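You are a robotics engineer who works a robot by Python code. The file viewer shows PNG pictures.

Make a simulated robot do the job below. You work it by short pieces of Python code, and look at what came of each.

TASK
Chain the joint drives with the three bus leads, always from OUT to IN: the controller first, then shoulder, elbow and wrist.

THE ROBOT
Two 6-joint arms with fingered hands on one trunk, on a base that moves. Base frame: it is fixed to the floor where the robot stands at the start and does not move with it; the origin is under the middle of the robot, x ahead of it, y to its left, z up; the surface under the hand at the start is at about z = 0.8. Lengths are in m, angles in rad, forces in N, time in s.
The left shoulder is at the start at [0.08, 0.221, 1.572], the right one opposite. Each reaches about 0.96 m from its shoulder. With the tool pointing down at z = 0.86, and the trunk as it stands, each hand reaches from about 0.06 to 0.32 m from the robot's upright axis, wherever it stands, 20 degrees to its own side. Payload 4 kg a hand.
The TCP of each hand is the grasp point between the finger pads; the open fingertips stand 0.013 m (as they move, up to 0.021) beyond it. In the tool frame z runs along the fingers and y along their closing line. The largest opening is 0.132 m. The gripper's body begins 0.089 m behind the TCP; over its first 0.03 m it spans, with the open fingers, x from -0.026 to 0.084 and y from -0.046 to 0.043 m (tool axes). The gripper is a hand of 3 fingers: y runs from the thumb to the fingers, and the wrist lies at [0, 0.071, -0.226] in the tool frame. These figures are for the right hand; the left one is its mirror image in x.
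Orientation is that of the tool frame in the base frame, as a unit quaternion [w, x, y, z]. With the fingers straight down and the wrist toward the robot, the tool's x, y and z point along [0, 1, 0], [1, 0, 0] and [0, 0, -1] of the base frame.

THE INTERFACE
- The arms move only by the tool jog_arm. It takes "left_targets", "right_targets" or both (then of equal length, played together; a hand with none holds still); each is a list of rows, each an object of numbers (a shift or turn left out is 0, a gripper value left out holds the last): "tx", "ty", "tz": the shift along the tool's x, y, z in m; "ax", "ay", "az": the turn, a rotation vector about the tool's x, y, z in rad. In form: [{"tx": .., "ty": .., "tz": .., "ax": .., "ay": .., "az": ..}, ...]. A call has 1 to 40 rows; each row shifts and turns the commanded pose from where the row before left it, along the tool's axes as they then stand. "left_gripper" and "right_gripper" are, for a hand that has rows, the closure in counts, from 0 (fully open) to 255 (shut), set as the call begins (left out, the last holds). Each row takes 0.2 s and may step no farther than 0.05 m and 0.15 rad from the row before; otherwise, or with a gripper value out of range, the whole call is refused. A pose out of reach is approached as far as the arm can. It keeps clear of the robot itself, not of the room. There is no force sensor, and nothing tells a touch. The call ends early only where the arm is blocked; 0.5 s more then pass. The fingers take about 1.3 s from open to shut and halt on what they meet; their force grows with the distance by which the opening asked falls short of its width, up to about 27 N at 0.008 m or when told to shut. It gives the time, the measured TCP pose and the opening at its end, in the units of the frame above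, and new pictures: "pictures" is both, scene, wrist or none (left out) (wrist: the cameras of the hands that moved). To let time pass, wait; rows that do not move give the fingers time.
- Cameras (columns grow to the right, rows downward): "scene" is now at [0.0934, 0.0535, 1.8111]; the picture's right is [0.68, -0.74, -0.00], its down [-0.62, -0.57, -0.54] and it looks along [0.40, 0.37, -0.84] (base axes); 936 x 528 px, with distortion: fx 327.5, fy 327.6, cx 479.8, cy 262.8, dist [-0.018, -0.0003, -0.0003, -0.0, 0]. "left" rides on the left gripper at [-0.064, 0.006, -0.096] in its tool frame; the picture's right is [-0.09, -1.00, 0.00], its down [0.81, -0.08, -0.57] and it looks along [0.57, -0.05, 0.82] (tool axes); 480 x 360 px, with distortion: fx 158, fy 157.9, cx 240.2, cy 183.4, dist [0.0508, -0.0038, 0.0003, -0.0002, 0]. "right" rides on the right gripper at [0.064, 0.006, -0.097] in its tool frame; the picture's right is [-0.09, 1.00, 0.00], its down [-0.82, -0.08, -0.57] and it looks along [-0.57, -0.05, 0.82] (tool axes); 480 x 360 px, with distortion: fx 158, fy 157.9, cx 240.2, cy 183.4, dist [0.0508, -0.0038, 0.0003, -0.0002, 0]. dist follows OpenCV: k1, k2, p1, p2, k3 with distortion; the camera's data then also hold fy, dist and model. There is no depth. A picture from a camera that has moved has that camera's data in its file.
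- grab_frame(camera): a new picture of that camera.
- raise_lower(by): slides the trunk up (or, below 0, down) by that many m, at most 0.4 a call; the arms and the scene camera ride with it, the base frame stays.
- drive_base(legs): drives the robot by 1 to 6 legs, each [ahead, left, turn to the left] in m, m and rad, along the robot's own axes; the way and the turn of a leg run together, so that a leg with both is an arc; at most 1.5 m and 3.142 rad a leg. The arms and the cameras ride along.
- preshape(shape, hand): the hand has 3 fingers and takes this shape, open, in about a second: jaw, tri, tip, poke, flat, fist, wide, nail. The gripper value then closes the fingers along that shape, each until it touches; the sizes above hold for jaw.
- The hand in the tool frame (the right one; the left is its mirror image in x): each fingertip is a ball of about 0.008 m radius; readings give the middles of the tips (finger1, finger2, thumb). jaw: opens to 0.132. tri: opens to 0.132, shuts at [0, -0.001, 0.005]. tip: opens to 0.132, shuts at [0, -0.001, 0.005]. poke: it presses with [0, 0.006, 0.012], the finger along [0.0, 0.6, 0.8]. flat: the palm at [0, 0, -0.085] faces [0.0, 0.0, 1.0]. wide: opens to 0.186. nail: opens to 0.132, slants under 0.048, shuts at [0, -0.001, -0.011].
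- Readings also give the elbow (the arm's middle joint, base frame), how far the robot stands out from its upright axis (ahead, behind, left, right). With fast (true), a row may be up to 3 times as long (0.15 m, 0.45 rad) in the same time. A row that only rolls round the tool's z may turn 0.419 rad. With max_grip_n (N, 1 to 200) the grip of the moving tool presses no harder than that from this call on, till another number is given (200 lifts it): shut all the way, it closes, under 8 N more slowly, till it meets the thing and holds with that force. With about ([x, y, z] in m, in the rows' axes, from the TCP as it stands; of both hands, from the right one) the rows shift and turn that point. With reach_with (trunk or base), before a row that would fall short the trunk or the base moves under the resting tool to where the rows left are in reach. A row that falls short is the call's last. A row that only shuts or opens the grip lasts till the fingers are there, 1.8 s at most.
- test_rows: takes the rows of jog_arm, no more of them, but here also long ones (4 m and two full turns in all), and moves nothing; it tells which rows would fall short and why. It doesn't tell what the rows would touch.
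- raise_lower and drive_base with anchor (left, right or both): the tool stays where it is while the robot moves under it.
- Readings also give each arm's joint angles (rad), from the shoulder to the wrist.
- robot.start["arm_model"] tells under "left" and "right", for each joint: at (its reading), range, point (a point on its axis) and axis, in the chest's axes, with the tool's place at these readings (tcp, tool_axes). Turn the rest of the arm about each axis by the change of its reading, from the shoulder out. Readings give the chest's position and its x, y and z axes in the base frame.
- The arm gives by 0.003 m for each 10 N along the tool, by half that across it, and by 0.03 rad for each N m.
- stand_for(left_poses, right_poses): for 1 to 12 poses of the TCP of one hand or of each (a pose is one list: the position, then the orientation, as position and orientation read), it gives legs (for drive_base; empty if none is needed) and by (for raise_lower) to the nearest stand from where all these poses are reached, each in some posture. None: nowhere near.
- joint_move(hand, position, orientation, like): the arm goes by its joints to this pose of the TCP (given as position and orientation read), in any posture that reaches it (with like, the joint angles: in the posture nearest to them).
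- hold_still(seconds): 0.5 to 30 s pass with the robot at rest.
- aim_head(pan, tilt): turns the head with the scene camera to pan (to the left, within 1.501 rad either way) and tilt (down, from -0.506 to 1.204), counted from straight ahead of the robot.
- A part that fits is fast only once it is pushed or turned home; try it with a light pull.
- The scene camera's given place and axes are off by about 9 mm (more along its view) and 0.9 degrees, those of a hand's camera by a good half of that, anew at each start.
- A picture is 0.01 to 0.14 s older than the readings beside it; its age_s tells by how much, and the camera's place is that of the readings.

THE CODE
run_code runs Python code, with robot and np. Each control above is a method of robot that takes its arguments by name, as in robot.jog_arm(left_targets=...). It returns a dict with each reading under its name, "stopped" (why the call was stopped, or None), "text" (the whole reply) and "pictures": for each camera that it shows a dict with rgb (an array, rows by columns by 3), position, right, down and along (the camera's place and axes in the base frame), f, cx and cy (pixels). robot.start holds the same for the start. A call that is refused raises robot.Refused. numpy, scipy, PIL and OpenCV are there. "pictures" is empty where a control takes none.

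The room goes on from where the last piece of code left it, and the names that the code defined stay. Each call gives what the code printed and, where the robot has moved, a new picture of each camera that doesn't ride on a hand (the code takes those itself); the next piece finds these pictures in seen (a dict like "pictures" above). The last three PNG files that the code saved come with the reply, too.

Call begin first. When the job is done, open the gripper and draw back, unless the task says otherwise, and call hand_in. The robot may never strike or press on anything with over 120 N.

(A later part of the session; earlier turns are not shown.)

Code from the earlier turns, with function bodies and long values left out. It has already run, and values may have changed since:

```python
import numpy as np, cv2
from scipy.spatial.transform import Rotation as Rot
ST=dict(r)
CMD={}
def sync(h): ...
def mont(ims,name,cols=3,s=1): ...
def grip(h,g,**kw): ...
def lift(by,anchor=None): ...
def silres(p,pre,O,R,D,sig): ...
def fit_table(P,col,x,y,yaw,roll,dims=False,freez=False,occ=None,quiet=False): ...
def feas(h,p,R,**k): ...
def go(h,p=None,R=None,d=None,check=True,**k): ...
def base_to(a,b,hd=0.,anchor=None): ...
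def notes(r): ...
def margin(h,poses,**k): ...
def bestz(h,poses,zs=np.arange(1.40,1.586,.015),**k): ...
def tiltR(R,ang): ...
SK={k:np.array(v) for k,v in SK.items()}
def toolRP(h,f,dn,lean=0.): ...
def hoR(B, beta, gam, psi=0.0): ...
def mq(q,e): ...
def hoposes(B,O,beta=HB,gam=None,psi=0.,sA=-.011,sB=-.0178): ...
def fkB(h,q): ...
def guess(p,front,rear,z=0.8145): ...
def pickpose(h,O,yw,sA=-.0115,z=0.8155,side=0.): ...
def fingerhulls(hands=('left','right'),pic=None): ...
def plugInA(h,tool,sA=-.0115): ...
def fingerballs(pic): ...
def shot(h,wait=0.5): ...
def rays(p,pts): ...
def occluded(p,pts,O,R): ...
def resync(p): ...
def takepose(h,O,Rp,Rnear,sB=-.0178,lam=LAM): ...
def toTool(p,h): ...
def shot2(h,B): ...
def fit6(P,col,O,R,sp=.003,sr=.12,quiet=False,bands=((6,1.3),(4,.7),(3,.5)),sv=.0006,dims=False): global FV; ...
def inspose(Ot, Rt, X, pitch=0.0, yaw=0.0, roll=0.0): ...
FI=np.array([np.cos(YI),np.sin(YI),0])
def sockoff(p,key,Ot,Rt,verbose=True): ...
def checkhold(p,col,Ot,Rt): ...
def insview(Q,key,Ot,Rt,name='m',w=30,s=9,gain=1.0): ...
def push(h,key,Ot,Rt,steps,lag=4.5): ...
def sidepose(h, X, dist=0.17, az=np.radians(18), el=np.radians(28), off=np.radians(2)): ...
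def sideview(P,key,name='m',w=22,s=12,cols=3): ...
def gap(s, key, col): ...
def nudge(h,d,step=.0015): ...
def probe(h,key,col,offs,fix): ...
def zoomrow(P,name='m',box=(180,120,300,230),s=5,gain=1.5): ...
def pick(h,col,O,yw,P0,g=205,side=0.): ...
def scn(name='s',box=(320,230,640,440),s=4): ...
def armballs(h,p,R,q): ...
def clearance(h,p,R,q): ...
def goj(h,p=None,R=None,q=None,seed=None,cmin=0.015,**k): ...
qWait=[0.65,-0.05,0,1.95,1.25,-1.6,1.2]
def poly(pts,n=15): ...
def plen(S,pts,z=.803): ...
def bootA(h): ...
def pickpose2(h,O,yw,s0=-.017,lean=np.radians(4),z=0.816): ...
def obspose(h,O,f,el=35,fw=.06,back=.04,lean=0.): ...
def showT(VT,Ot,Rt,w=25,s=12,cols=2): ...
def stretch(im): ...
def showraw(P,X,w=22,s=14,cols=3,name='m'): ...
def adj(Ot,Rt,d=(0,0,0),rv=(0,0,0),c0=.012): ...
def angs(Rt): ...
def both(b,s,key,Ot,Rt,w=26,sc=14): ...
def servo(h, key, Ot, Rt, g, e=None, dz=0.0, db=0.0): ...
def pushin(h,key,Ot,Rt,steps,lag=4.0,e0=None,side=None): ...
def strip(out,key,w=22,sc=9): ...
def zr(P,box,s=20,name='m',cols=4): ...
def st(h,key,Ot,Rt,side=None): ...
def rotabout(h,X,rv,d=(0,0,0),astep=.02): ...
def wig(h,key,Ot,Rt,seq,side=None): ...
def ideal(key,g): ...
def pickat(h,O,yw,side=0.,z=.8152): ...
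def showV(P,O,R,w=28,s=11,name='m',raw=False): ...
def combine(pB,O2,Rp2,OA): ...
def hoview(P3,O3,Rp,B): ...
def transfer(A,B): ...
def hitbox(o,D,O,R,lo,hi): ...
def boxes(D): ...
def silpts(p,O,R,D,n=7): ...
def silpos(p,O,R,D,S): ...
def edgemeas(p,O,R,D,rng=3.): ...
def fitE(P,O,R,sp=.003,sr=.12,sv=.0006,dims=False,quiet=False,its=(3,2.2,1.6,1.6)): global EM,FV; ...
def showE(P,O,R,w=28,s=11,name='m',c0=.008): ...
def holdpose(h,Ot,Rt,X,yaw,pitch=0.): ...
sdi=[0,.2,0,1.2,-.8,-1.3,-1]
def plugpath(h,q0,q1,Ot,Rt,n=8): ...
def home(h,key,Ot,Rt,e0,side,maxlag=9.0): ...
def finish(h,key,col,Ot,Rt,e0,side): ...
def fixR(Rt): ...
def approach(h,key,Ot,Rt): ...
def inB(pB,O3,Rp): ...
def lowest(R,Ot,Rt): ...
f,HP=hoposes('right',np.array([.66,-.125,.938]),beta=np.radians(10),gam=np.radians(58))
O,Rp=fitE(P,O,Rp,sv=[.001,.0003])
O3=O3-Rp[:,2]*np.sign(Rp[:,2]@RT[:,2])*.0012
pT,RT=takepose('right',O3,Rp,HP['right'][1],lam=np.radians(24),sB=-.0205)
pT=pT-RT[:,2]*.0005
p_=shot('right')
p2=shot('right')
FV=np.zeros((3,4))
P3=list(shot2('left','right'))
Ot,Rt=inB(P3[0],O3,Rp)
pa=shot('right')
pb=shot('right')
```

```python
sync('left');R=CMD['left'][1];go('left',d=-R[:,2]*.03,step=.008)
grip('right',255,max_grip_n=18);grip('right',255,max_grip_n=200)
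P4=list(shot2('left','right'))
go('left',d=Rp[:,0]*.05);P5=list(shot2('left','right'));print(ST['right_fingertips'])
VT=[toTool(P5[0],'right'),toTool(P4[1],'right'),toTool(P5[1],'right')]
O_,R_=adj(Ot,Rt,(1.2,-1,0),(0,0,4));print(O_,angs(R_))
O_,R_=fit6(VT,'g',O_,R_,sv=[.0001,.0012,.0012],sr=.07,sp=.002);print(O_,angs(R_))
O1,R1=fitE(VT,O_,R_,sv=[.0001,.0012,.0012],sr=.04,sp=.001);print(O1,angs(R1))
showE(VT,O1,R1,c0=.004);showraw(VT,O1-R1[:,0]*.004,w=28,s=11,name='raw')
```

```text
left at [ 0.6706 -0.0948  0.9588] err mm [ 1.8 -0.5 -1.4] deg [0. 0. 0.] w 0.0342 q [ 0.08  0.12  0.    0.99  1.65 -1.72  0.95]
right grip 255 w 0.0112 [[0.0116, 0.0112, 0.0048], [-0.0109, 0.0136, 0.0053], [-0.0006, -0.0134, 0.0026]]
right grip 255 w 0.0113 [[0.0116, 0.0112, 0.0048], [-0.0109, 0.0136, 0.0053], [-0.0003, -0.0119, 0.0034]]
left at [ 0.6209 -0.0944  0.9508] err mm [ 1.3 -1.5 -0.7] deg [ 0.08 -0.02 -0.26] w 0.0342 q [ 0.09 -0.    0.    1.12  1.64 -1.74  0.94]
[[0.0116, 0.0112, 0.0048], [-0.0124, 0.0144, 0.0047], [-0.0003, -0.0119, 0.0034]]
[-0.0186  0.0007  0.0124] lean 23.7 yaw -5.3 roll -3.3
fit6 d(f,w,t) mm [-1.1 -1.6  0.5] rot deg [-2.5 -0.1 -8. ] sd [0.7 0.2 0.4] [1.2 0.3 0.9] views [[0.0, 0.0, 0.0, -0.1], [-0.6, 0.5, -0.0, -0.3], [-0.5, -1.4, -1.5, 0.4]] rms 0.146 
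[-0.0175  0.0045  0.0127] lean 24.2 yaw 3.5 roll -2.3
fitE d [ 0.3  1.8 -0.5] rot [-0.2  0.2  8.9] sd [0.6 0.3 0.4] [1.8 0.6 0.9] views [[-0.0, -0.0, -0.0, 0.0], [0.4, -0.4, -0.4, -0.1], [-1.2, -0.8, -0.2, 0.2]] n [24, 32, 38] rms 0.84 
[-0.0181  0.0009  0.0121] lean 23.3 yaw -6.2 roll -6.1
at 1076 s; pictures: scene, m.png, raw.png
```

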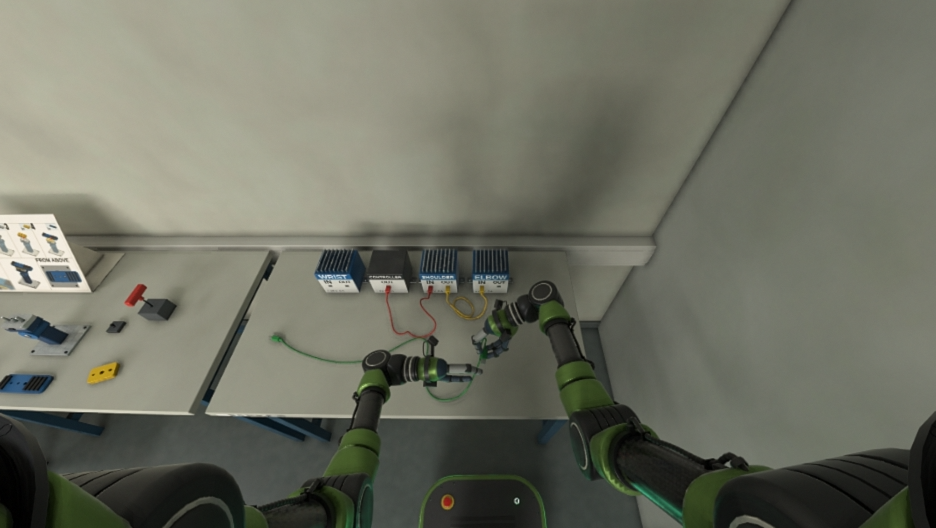

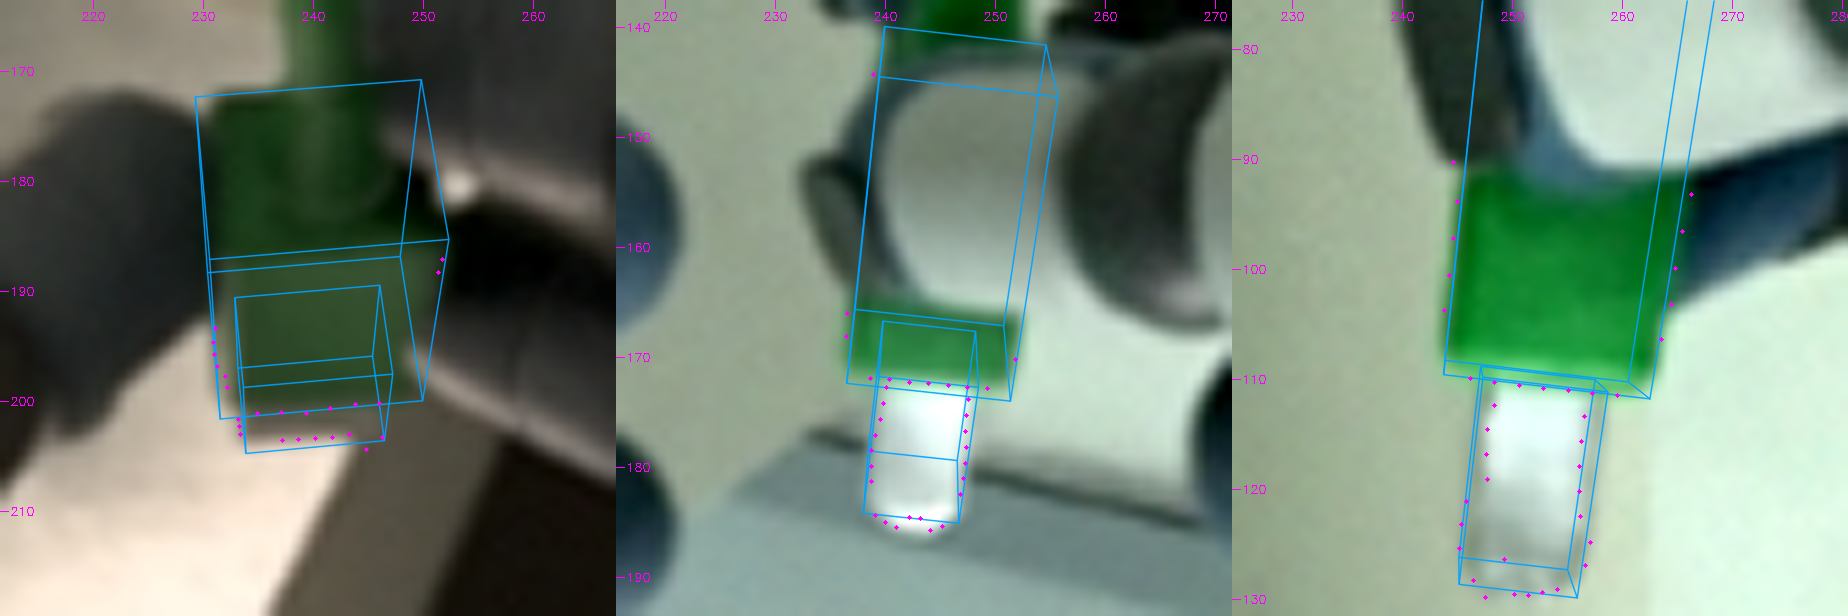

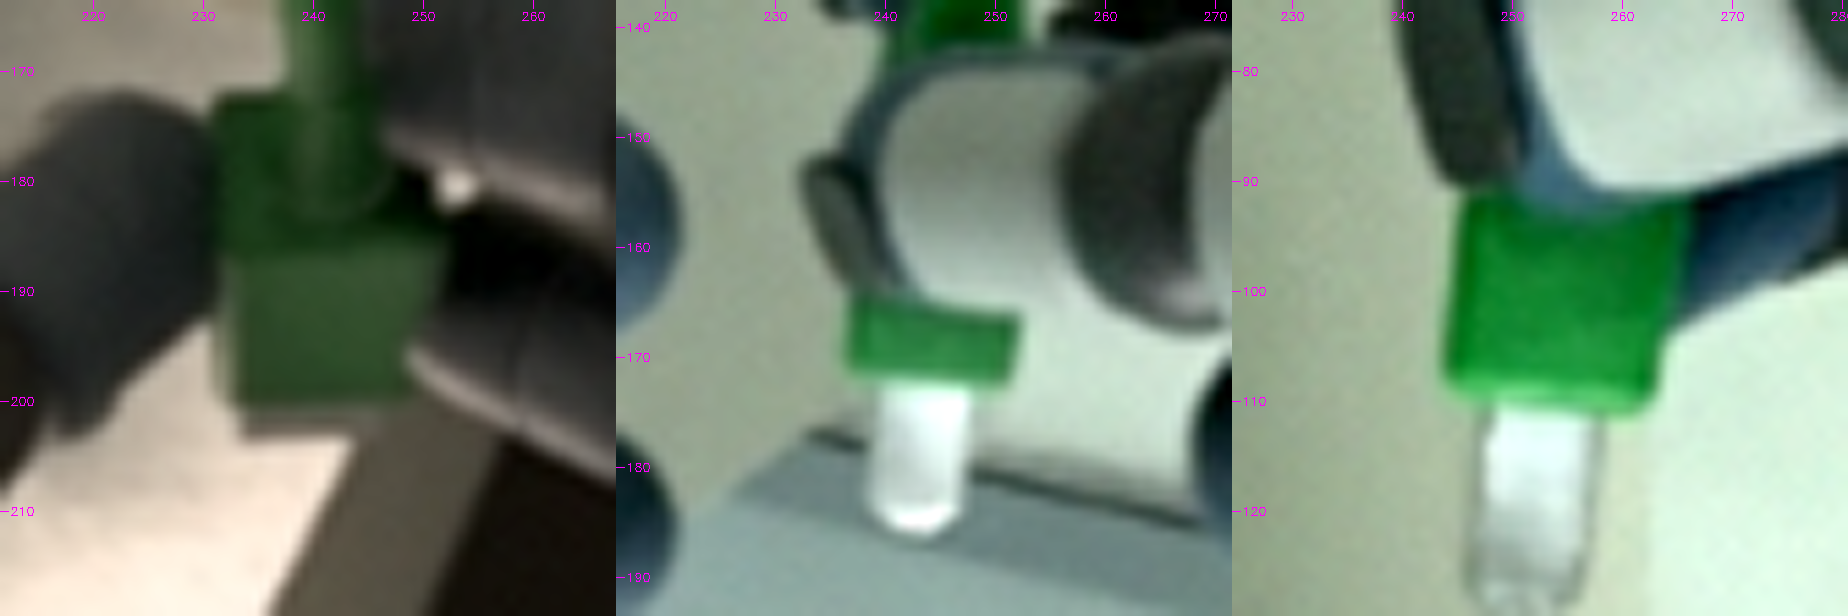

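```python
Ot,Rt=adj(O1,R1,(0,0,0),(1,0,1.0));print(Ot,angs(Rt))
R=CMD['left'][1];go('left',d=-R[:,2]*.04)
goj('left',q=qWait)
base_to(.26,-.06,0,anchor='right')
ps=holdpose('right',Ot,Rt,[.81,-.22,.90],0)
ok,q1=feas('right',*ps,q0=sdi);print(ok,q1.round(2))
q0=np.array(ST['right_joint angles']);plugpath('right',q0,q1,Ot,Rt,n=4)
qm=q0+(q1-q0)*.5;pm,Rm=fkB('right',qm);pm=pm+[-.04,-.04,.02];ok,qm=feas('right',pm,Rm,q0=qm);print(ok,pm,qm.round(2))
if not ok: qm=q0+(q1-q0)*.5;pm,Rm=fkB('right',qm)
goj('right',pm,Rm,seed=qm,dq=.06);b0=shot('right')
goj('right',*ps,seed=sdi,dq=.06);b=shot('right')
mont([cv2.resize(p['rgb'],None,fx=2,fy=2) for p in(b0,b)],'l',cols=2)
S=scn(box=(240,240,600,450),s=3)
```

```text
[-0.0181  0.0007  0.0121] lean 23.2 yaw -7.3 roll -5.6
left at [ 0.6166 -0.0602  0.9702] err mm [ 0.8 -1.3 -2.1] deg [-0.   -0.06 -0.1 ] w 0.0342 q [ 0.2  -0.04  0.    1.22  1.62 -1.83  1.02]
 clearance (arm,boxes,top,wall) [0.036 0.241 0.147 0.408] start [0.036 0.276 0.142 0.471]
left at [0.731  0.2184 1.1335] err [-0.1 -1.3 -2.8] [-0.25 -0.12 -0.32] w 0.0343 q [ 0.65 -0.06  0.    1.96  1.26 -1.61  1.19]
base [ 0.2592 -0.0639 -0.0083]
True [-0.3   0.    0.    1.43 -0.74 -1.27 -1.07]
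[ 0.658 -0.125  0.943] yaw 173 pitch -7 t [ 0.17  0.48 -0.86]
[ 0.728 -0.184  0.879] yaw -151 pitch -37 t [ 0.49  0.36 -0.79]
[ 0.793 -0.214  0.88 ] yaw -89 pitch -33 t [ 0.52  0.46 -0.71]
[ 0.82  -0.209  0.895] yaw -43 pitch -7 t [ 0.27  0.45 -0.85]
[ 0.81 -0.22  0.9 ] yaw -0 pitch -0 t [ 0. -0. -1.]
True [ 0.7483 -0.237   0.9127] [-0.06 -0.09  0.    1.6   0.18 -1.59  0.17]
 clearance (arm,boxes,top,wall) [0.309 0.179 0.094 0.371] start [0.313 0.18  0.139 0.369]
right at [ 0.7475 -0.2349  0.9135] err [-0.9  2.1  0.8] [0.06 0.04 0.06] w 0.0116 q [-0.06 -0.1   0.    1.62  0.18 -1.6   0.17]
 clearance (arm,boxes,top,wall) [0.3   0.136 0.091 0.346] start [0.31  0.185 0.101 0.395]
right at [ 0.7882 -0.223   0.9032] err [-0.6  0.4 -0.5] [ 0.18  0.14 -0.31] w 0.0117 q [-0.3  -0.01  0.    1.46 -0.74 -1.28 -1.07]
at 1094 s; pictures: scene, l.png, s.png
```

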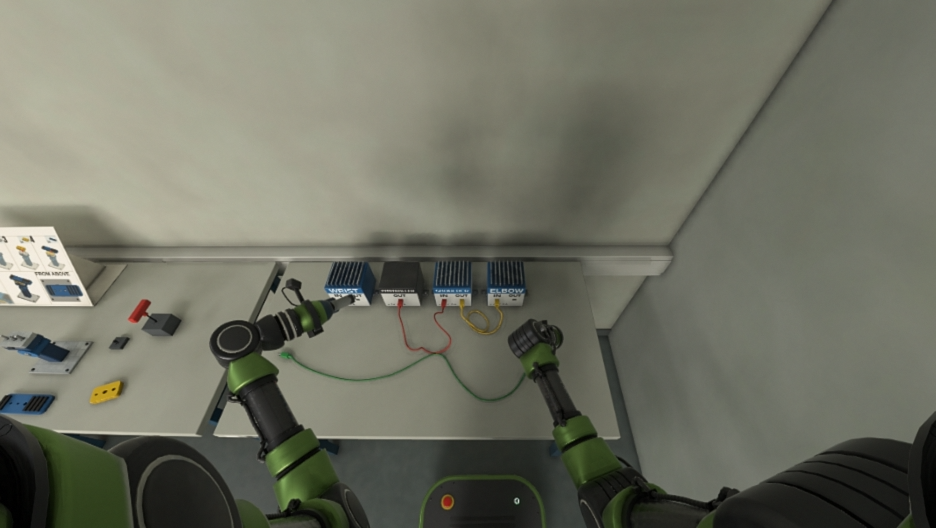

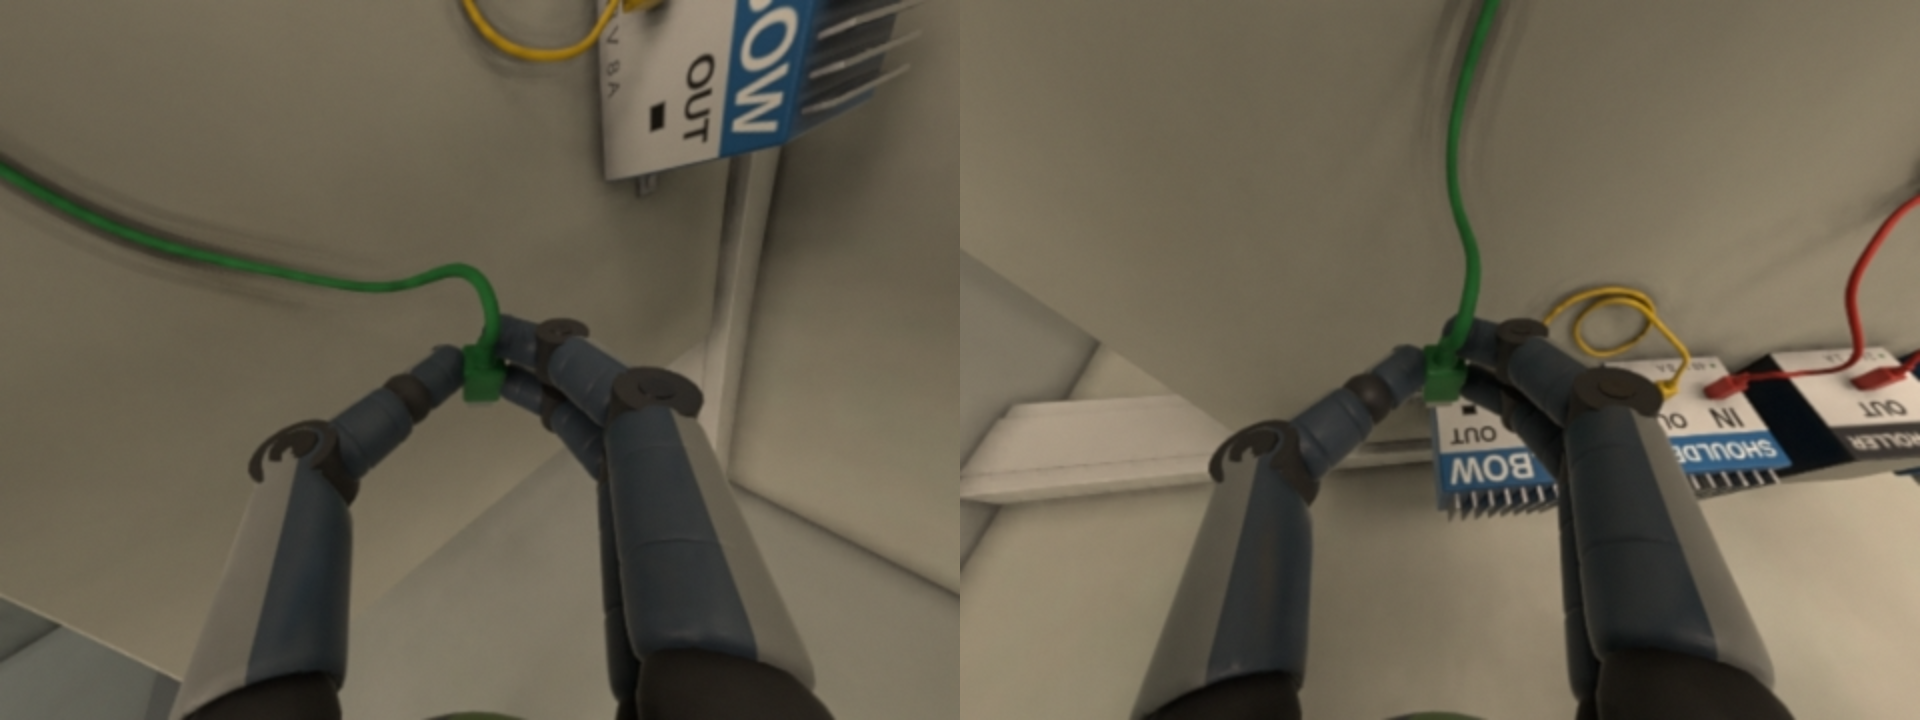

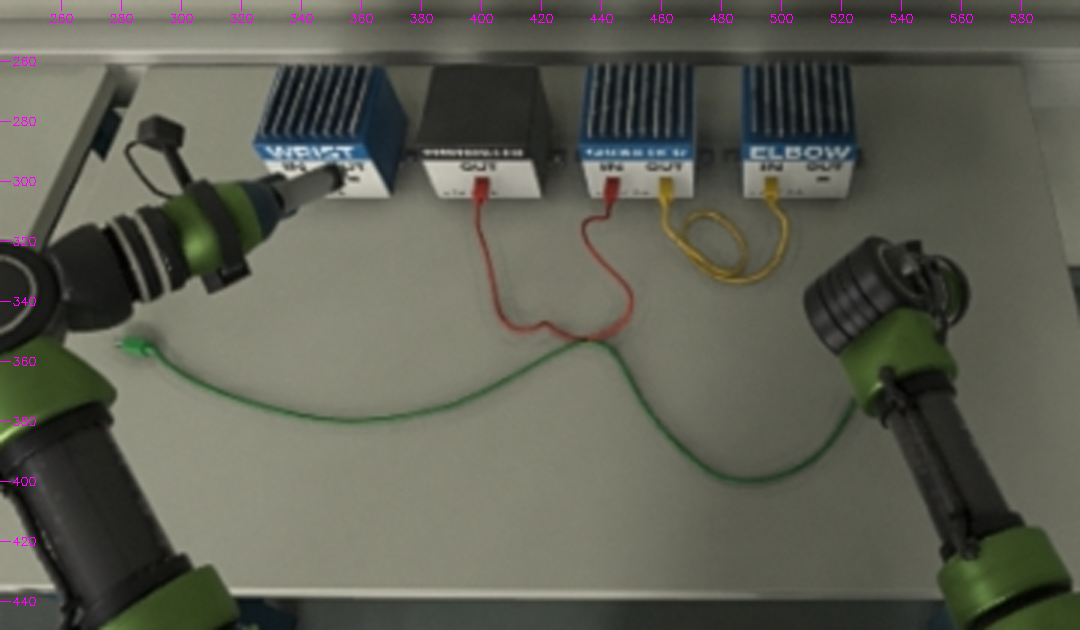

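```python
base_to(.31,-.01,0,anchor='right')
lift(1.455-ST['chest position'][2],anchor='right')
go('right',*inspose(Ot,Rt,SK['eOUT']-FI*.09+[0,-.01,.02]))
go('right',*inspose(Ot,Rt,SK['eOUT']-FI*.055))
grip('left',230)
b,s=approach('right','eOUT',Ot,Rt);print(ST['right_fingertips'])
```

```text
base [ 0.3087 -0.0081  0.0007]
chest z 1.4571 left [0.8363 0.3279 1.0197] right [ 0.7873 -0.2239  0.9027]
right at [ 0.8505 -0.1942  0.8707] err mm [0.2 0.1 2.3] deg [ 0.05 -0.03  0.03] w 0.0116 q [-0.22 -0.03  0.    1.71 -0.7  -1.42 -1.27]
right at [ 0.8838 -0.1854  0.8523] err mm [-1.5 -0.6  3.9] deg [ 0.15 -0.16  0.04] w 0.0116 q [-0.22  0.07  0.    1.55 -0.71 -1.37 -1.22]
left grip 230 w 0.0128 [[-0.0114, 0.0142, 0.0048], [0.0113, 0.0152, 0.0043], [0.0002, -0.0147, 0.0032]]
eOUT seen at [ 0.9616 -0.184   0.8449] area 1.25 tip->socket (f,b,z) mm [42.2  1.2 -2.4]
True [-0.16  0.26  0.    0.93  1.94 -1.34  0.97] [0.025 0.02  0.072 0.228]
 clearance (arm,boxes,top,wall) [0.06  0.056 0.122 0.237] start [0.298 0.123 0.201 0.309]
left at [ 0.8652 -0.0217  0.956 ] err [ 0.5 -1.1 -0.1] [ 0.1  -0.02  0.31] w 0.0129 q [-0.02  0.12  0.    1.28  1.85 -1.39  1.21]
eOUT seen at [ 0.9616 -0.1834  0.8446] area 1.32 tip->socket (f,b,z) mm [22.  -1.2  1.5]
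[0.027 0.02  0.072 0.228]
left at [ 0.8732 -0.0817  0.906 ] err mm [-1.6 -1.1 -0.1] deg [0.11 0.02 0.16] w 0.0129 q [-0.16  0.23  0.    0.98  1.94 -1.33  0.98]
eOUT seen at [ 0.9616 -0.1832  0.8454] area 0.94 tip->socket (f,b,z) mm [12.5 -0.1  0.6]
[[0.0122, 0.0095, 0.0038], [-0.0112, 0.0143, 0.0059], [0.0006, -0.0116, 0.002]]
at 1111 s; pictures: scene, raw.png, m.png, r.png
```

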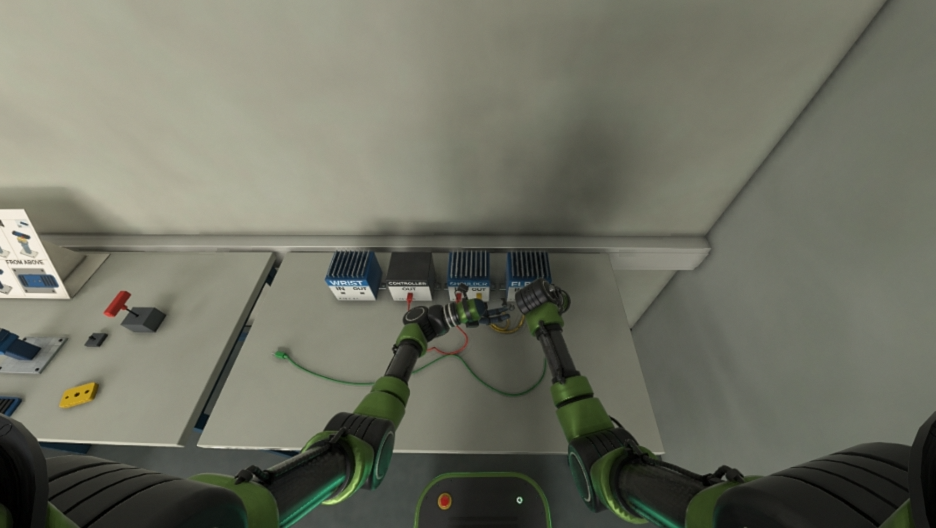

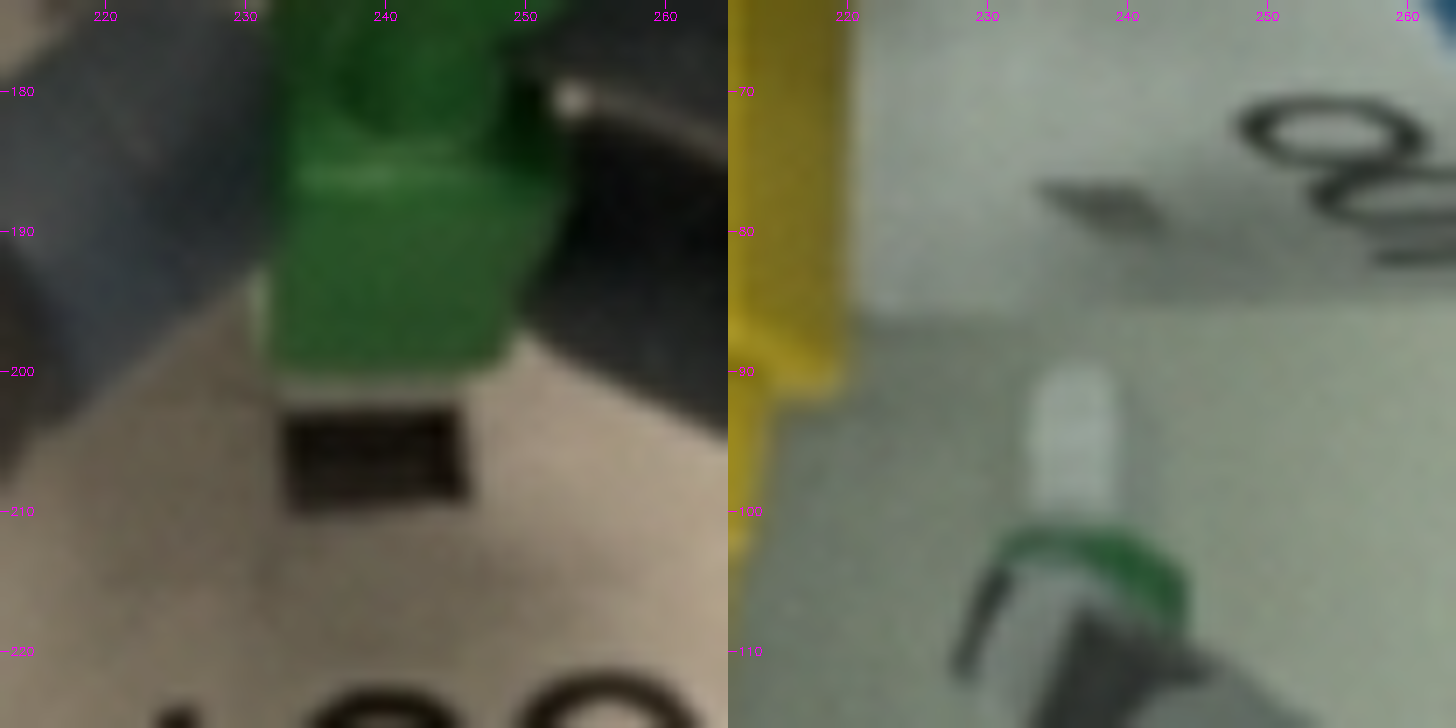

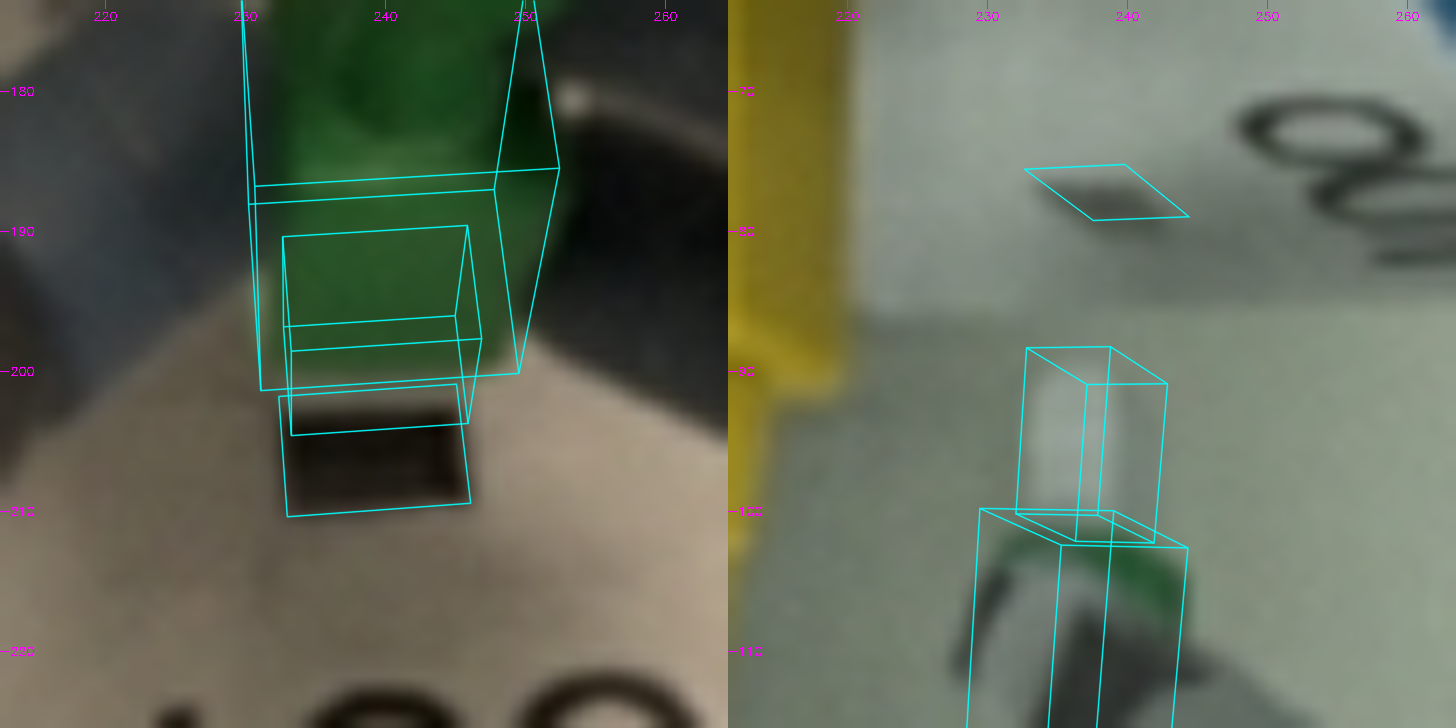

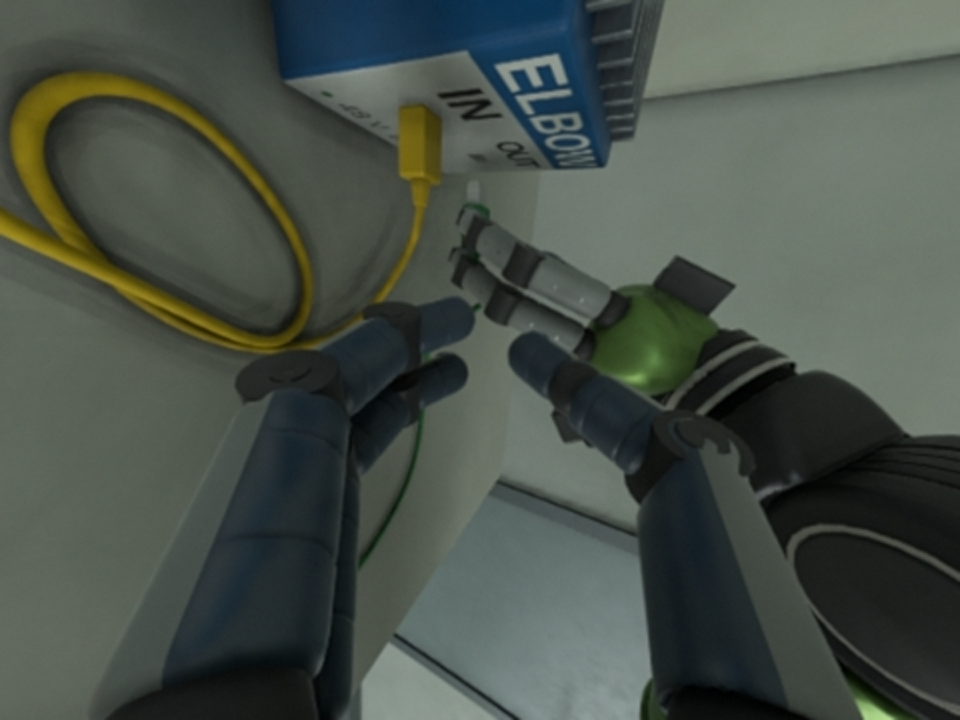

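```python
def realign(h,Ot,Rt,rv,b,d=(0,0,0),c0=0.):
    t,R=b['tool'];O2,R2=adj(Ot,Rt,(0,0,0),rv,c0=c0);tip=t+R@(O2+R2[:,0]*.0125)
    Rd=inspose(O2,R2,tip)[1];rotabout(h,tip,np.degrees(Rot.from_matrix(Rd@R.T).as_rotvec()),d=d);print(O2,angs(R2));return O2,R2
Ot,Rt=realign('right',Ot,Rt,(1.6,-2.2,2.2),b,d=FI*.0075,c0=.005)
o2=[st('right','eOUT',Ot,Rt,s)]
nudge('right',FI*.0025);o2.append(st('right','eOUT',Ot,Rt,s))
zr([o[0] for o in o2],(224,182,256,212),s=16,name='r',cols=2)
zr([o[1] for o in o2],(224,72,254,104),s=16,name='l',cols=2)
```

```text
[-0.018   0.0005  0.0122] lean 25.2 yaw -10.0 roll -5.0
front at (f,b,z) [-17.5  -2.4  -0.5] lag [ 0.8 -1.6  1.1] tips y [  9.5  14.3 -11.6]
front at (f,b,z) [-15.3  -1.7  -0.2] lag [ 0.5 -0.9  1.5] tips y [  9.5  14.3 -11.6]
at 1114 s; pictures: scene, r.png, l.png
```

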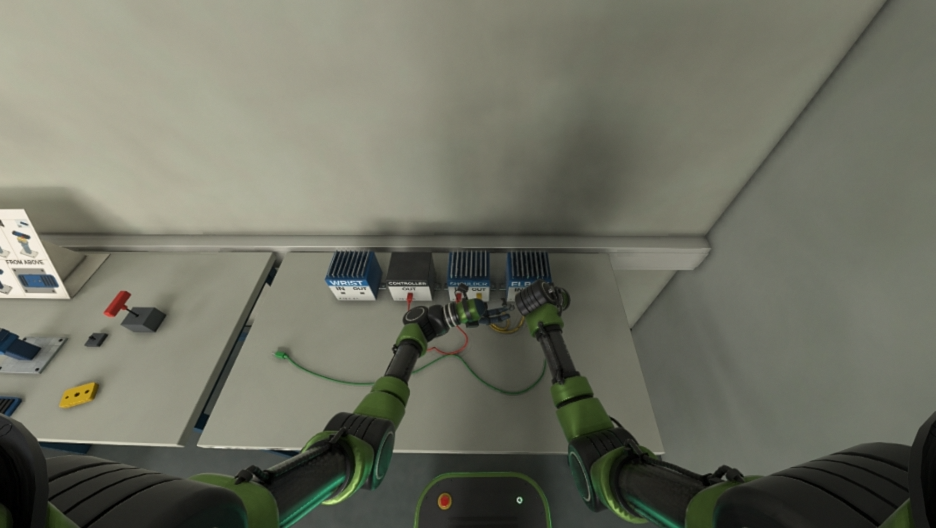

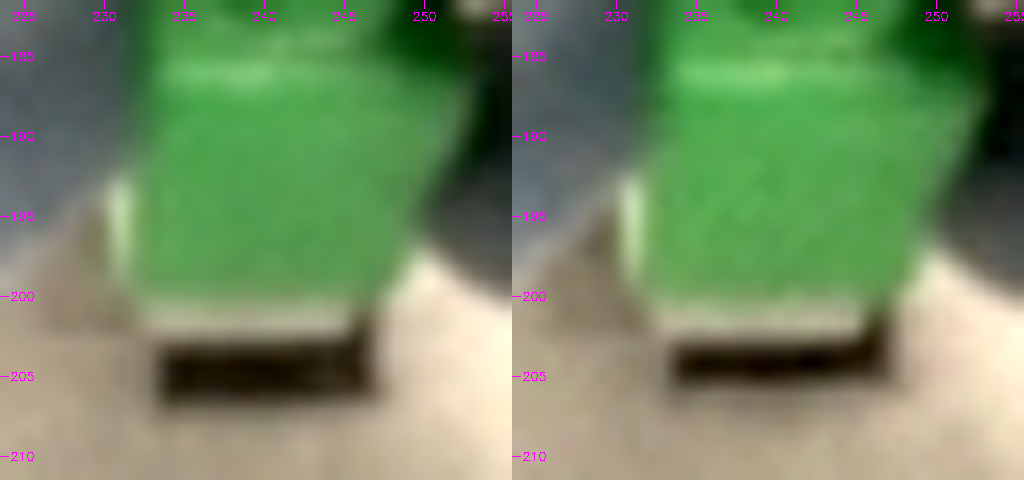

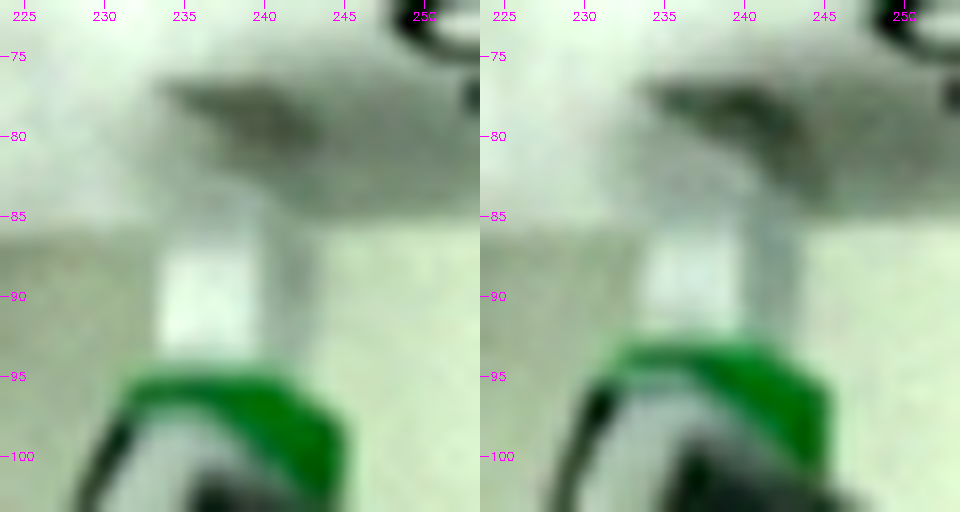

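```python
nudge('right',np.array([0,.0011,-.0002]));o2=[st('right','eOUT',Ot,Rt,s)]
e0=np.array([.0005,-.001,.0013])
out,_=pushin('right','eOUT',Ot,Rt,[3,2,2.5,2,2,2,2],side=s,lag=3.6,e0=e0);out=o2+out
zr([o[0] for o in out],(224,172,256,210),s=7,name='r',cols=8)
zr([o[1] for o in out],(224,70,256,110),s=7,name='l',cols=8)
```

```text
front at (f,b,z) [-15.   -1.7  -1.6] lag [ 0.8 -2.   0.3] tips y [  9.5  14.3 -11.6]
cmd gap 12.3 meas gap 12.4 lag [-0.1  0.3  0.1] deg [-0.   0.1 -0.1] tips y [  9.5  14.3 -11.6]
cmd gap 10.3 meas gap 10.9 lag [-0.5  0.5  0.6] deg [-0. -0. -0.] tips y [  9.5  13.6 -11.6]
cmd gap 7.8 meas gap 9.3 lag [-1.5  0.3  0. ] deg [-0.   0.1 -0. ] tips y [  9.5  13.6 -11.6]
cmd gap 5.8 meas gap 5.6 lag [0.2 0.8 0.3] deg [-0.2 -0.  -0. ] tips y [  9.5  13.6 -11.6]
cmd gap 3.8 meas gap 5.2 lag [-1.4  0.6 -1.1] deg [-0.2 -0.  -0. ] tips y [  9.5  13.6 -11.6]
cmd gap 1.8 meas gap 3.9 lag [-2.1  0.5 -0. ] deg [-0.2  0.1  0.1] tips y [  9.5  13.6 -11.6]
cmd gap -0.2 meas gap 3.3 lag [-3.4  0.9 -1.1] deg [-0.2  0.1  0.1] tips y [ 11.4  13.6 -11.6]
at 1123 s; pictures: scene, r.png, l.png
```

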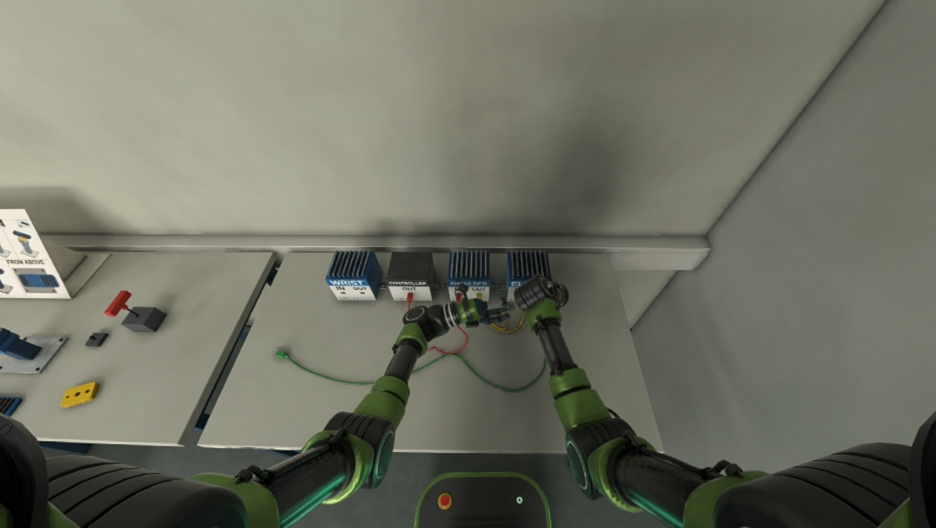

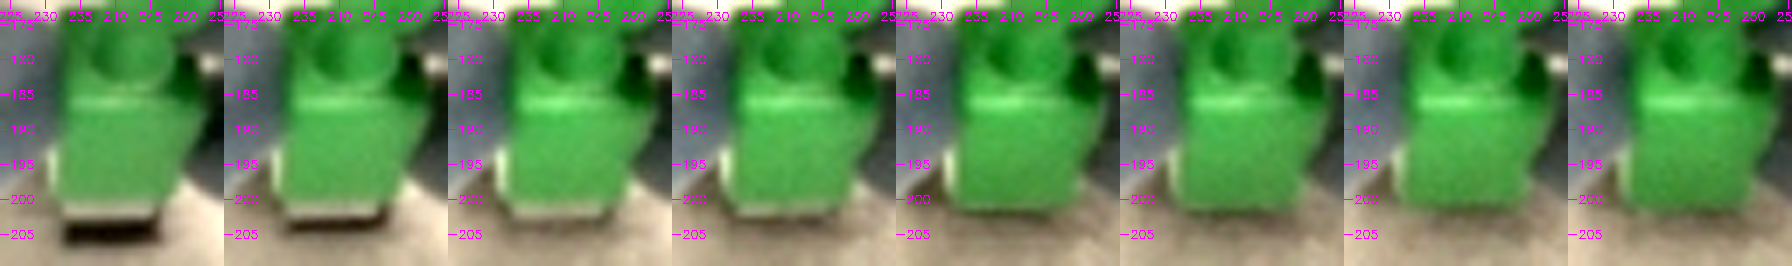

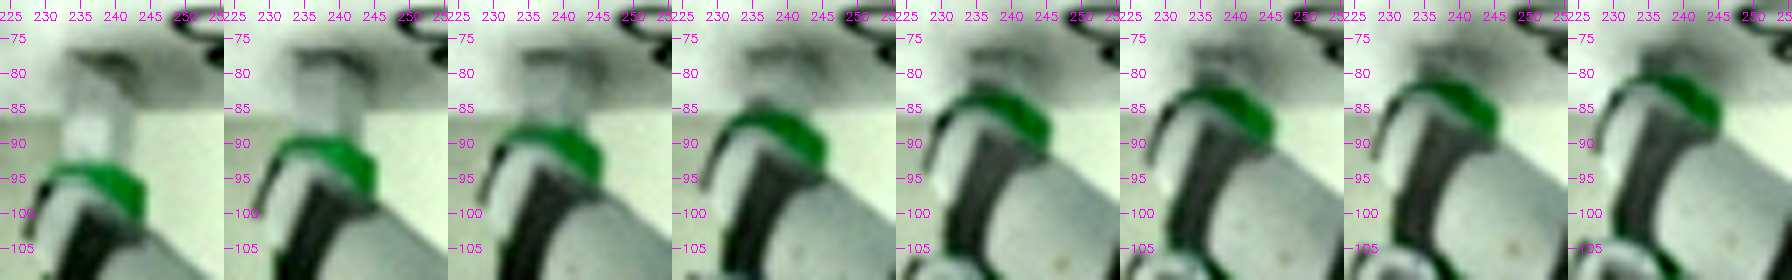

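```python
import inspect
out=home('right','eOUT',Ot,Rt,e0,s)
showraw([out[0][1],out[-1][1]],SK['eOUT']-FI*.016,w=26,s=14)
```

```text
cmd gap -1.7 meas gap 3.2 lag [-4.9  0.9 -1. ] deg [-0.2  0.2  0.2] tips y [ 11.4  13.6 -11.6]
cmd gap -3.2 meas gap 0.4 lag [-3.6  0.7 -1.1] deg [-0.2  0.1  0.1] tips y [ 11.4  13.6 -11.6]
cmd gap -4.7 meas gap -0.4 lag [-4.3 -0.4 -0.4] deg [-0.3  0.2  0.1] tips y [ 11.4  13.6 -11.6]
cmd gap -6.2 meas gap -0.4 lag [-5.8 -0.1  0.5] deg [-0.2  0.4 -0.1] tips y [ 11.4  13.6 -11.6]
at 1128 s; pictures: scene, m.png
```

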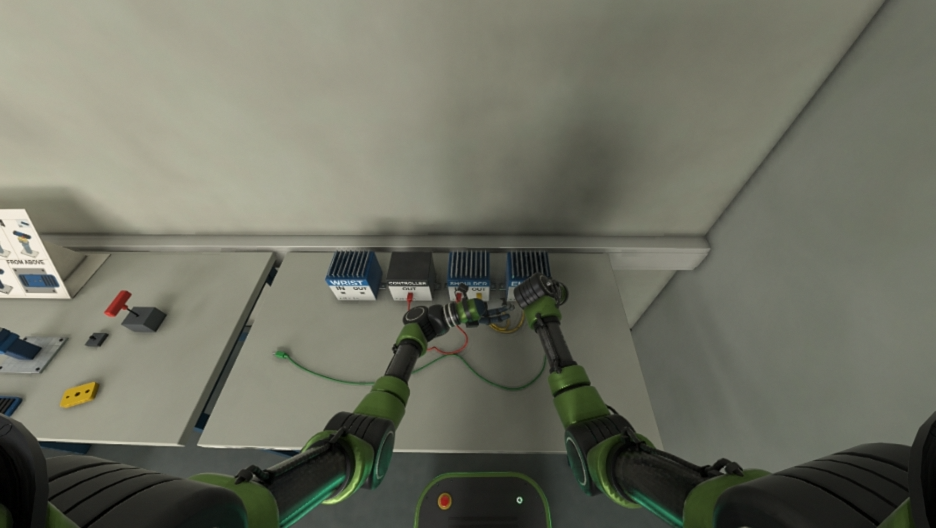

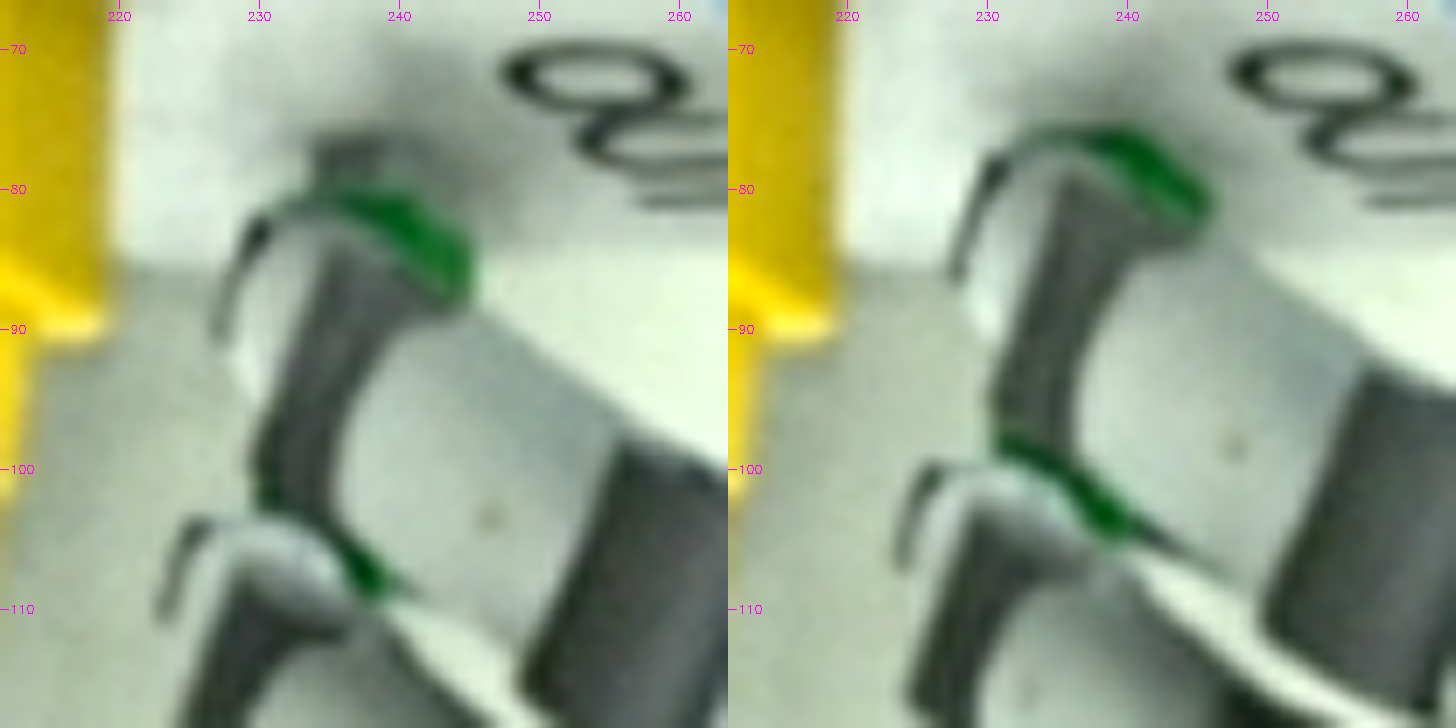

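```python
b,s=finish('right','eOUT','g',Ot,Rt,e0,s)
```

```text
front at (f,b,z) [ 0.  -0.   0.2] lag [-0.1 -0.1  1.7] tips y [ 11.4  13.6 -11.6]
front at (f,b,z) [ 0.  -0.6 -0.8] lag [ 2.8 -0.7  0.6] tips y [  9.3  13.6 -11.6]
front at (f,b,z) [ 0.7 -0.8 -1.2] lag [ 0.1 -0.9  0.4] tips y [  9.7  13.6 -11.6]
right grip 215 w 0.0206 [[0.0121, 0.0187, 0.0045], [-0.0116, 0.0192, 0.0049], [-0.0001, -0.0198, 0.0042]]
right grip 198 w 0.0274 [[0.012, 0.0222, 0.0049], [-0.0125, 0.022, 0.0047], [-0.0001, -0.0229, 0.0034]]
right at [ 0.9275 -0.1894  0.8772] err mm [ 1.3 -0.3 -0.8] deg [-0.16  0.1   0.08] w 0.0281 q [-0.21  0.15  0.    1.51 -0.73 -1.35 -1.28]
gap 1.0
at 1137 s; pictures: scene, m.png
```

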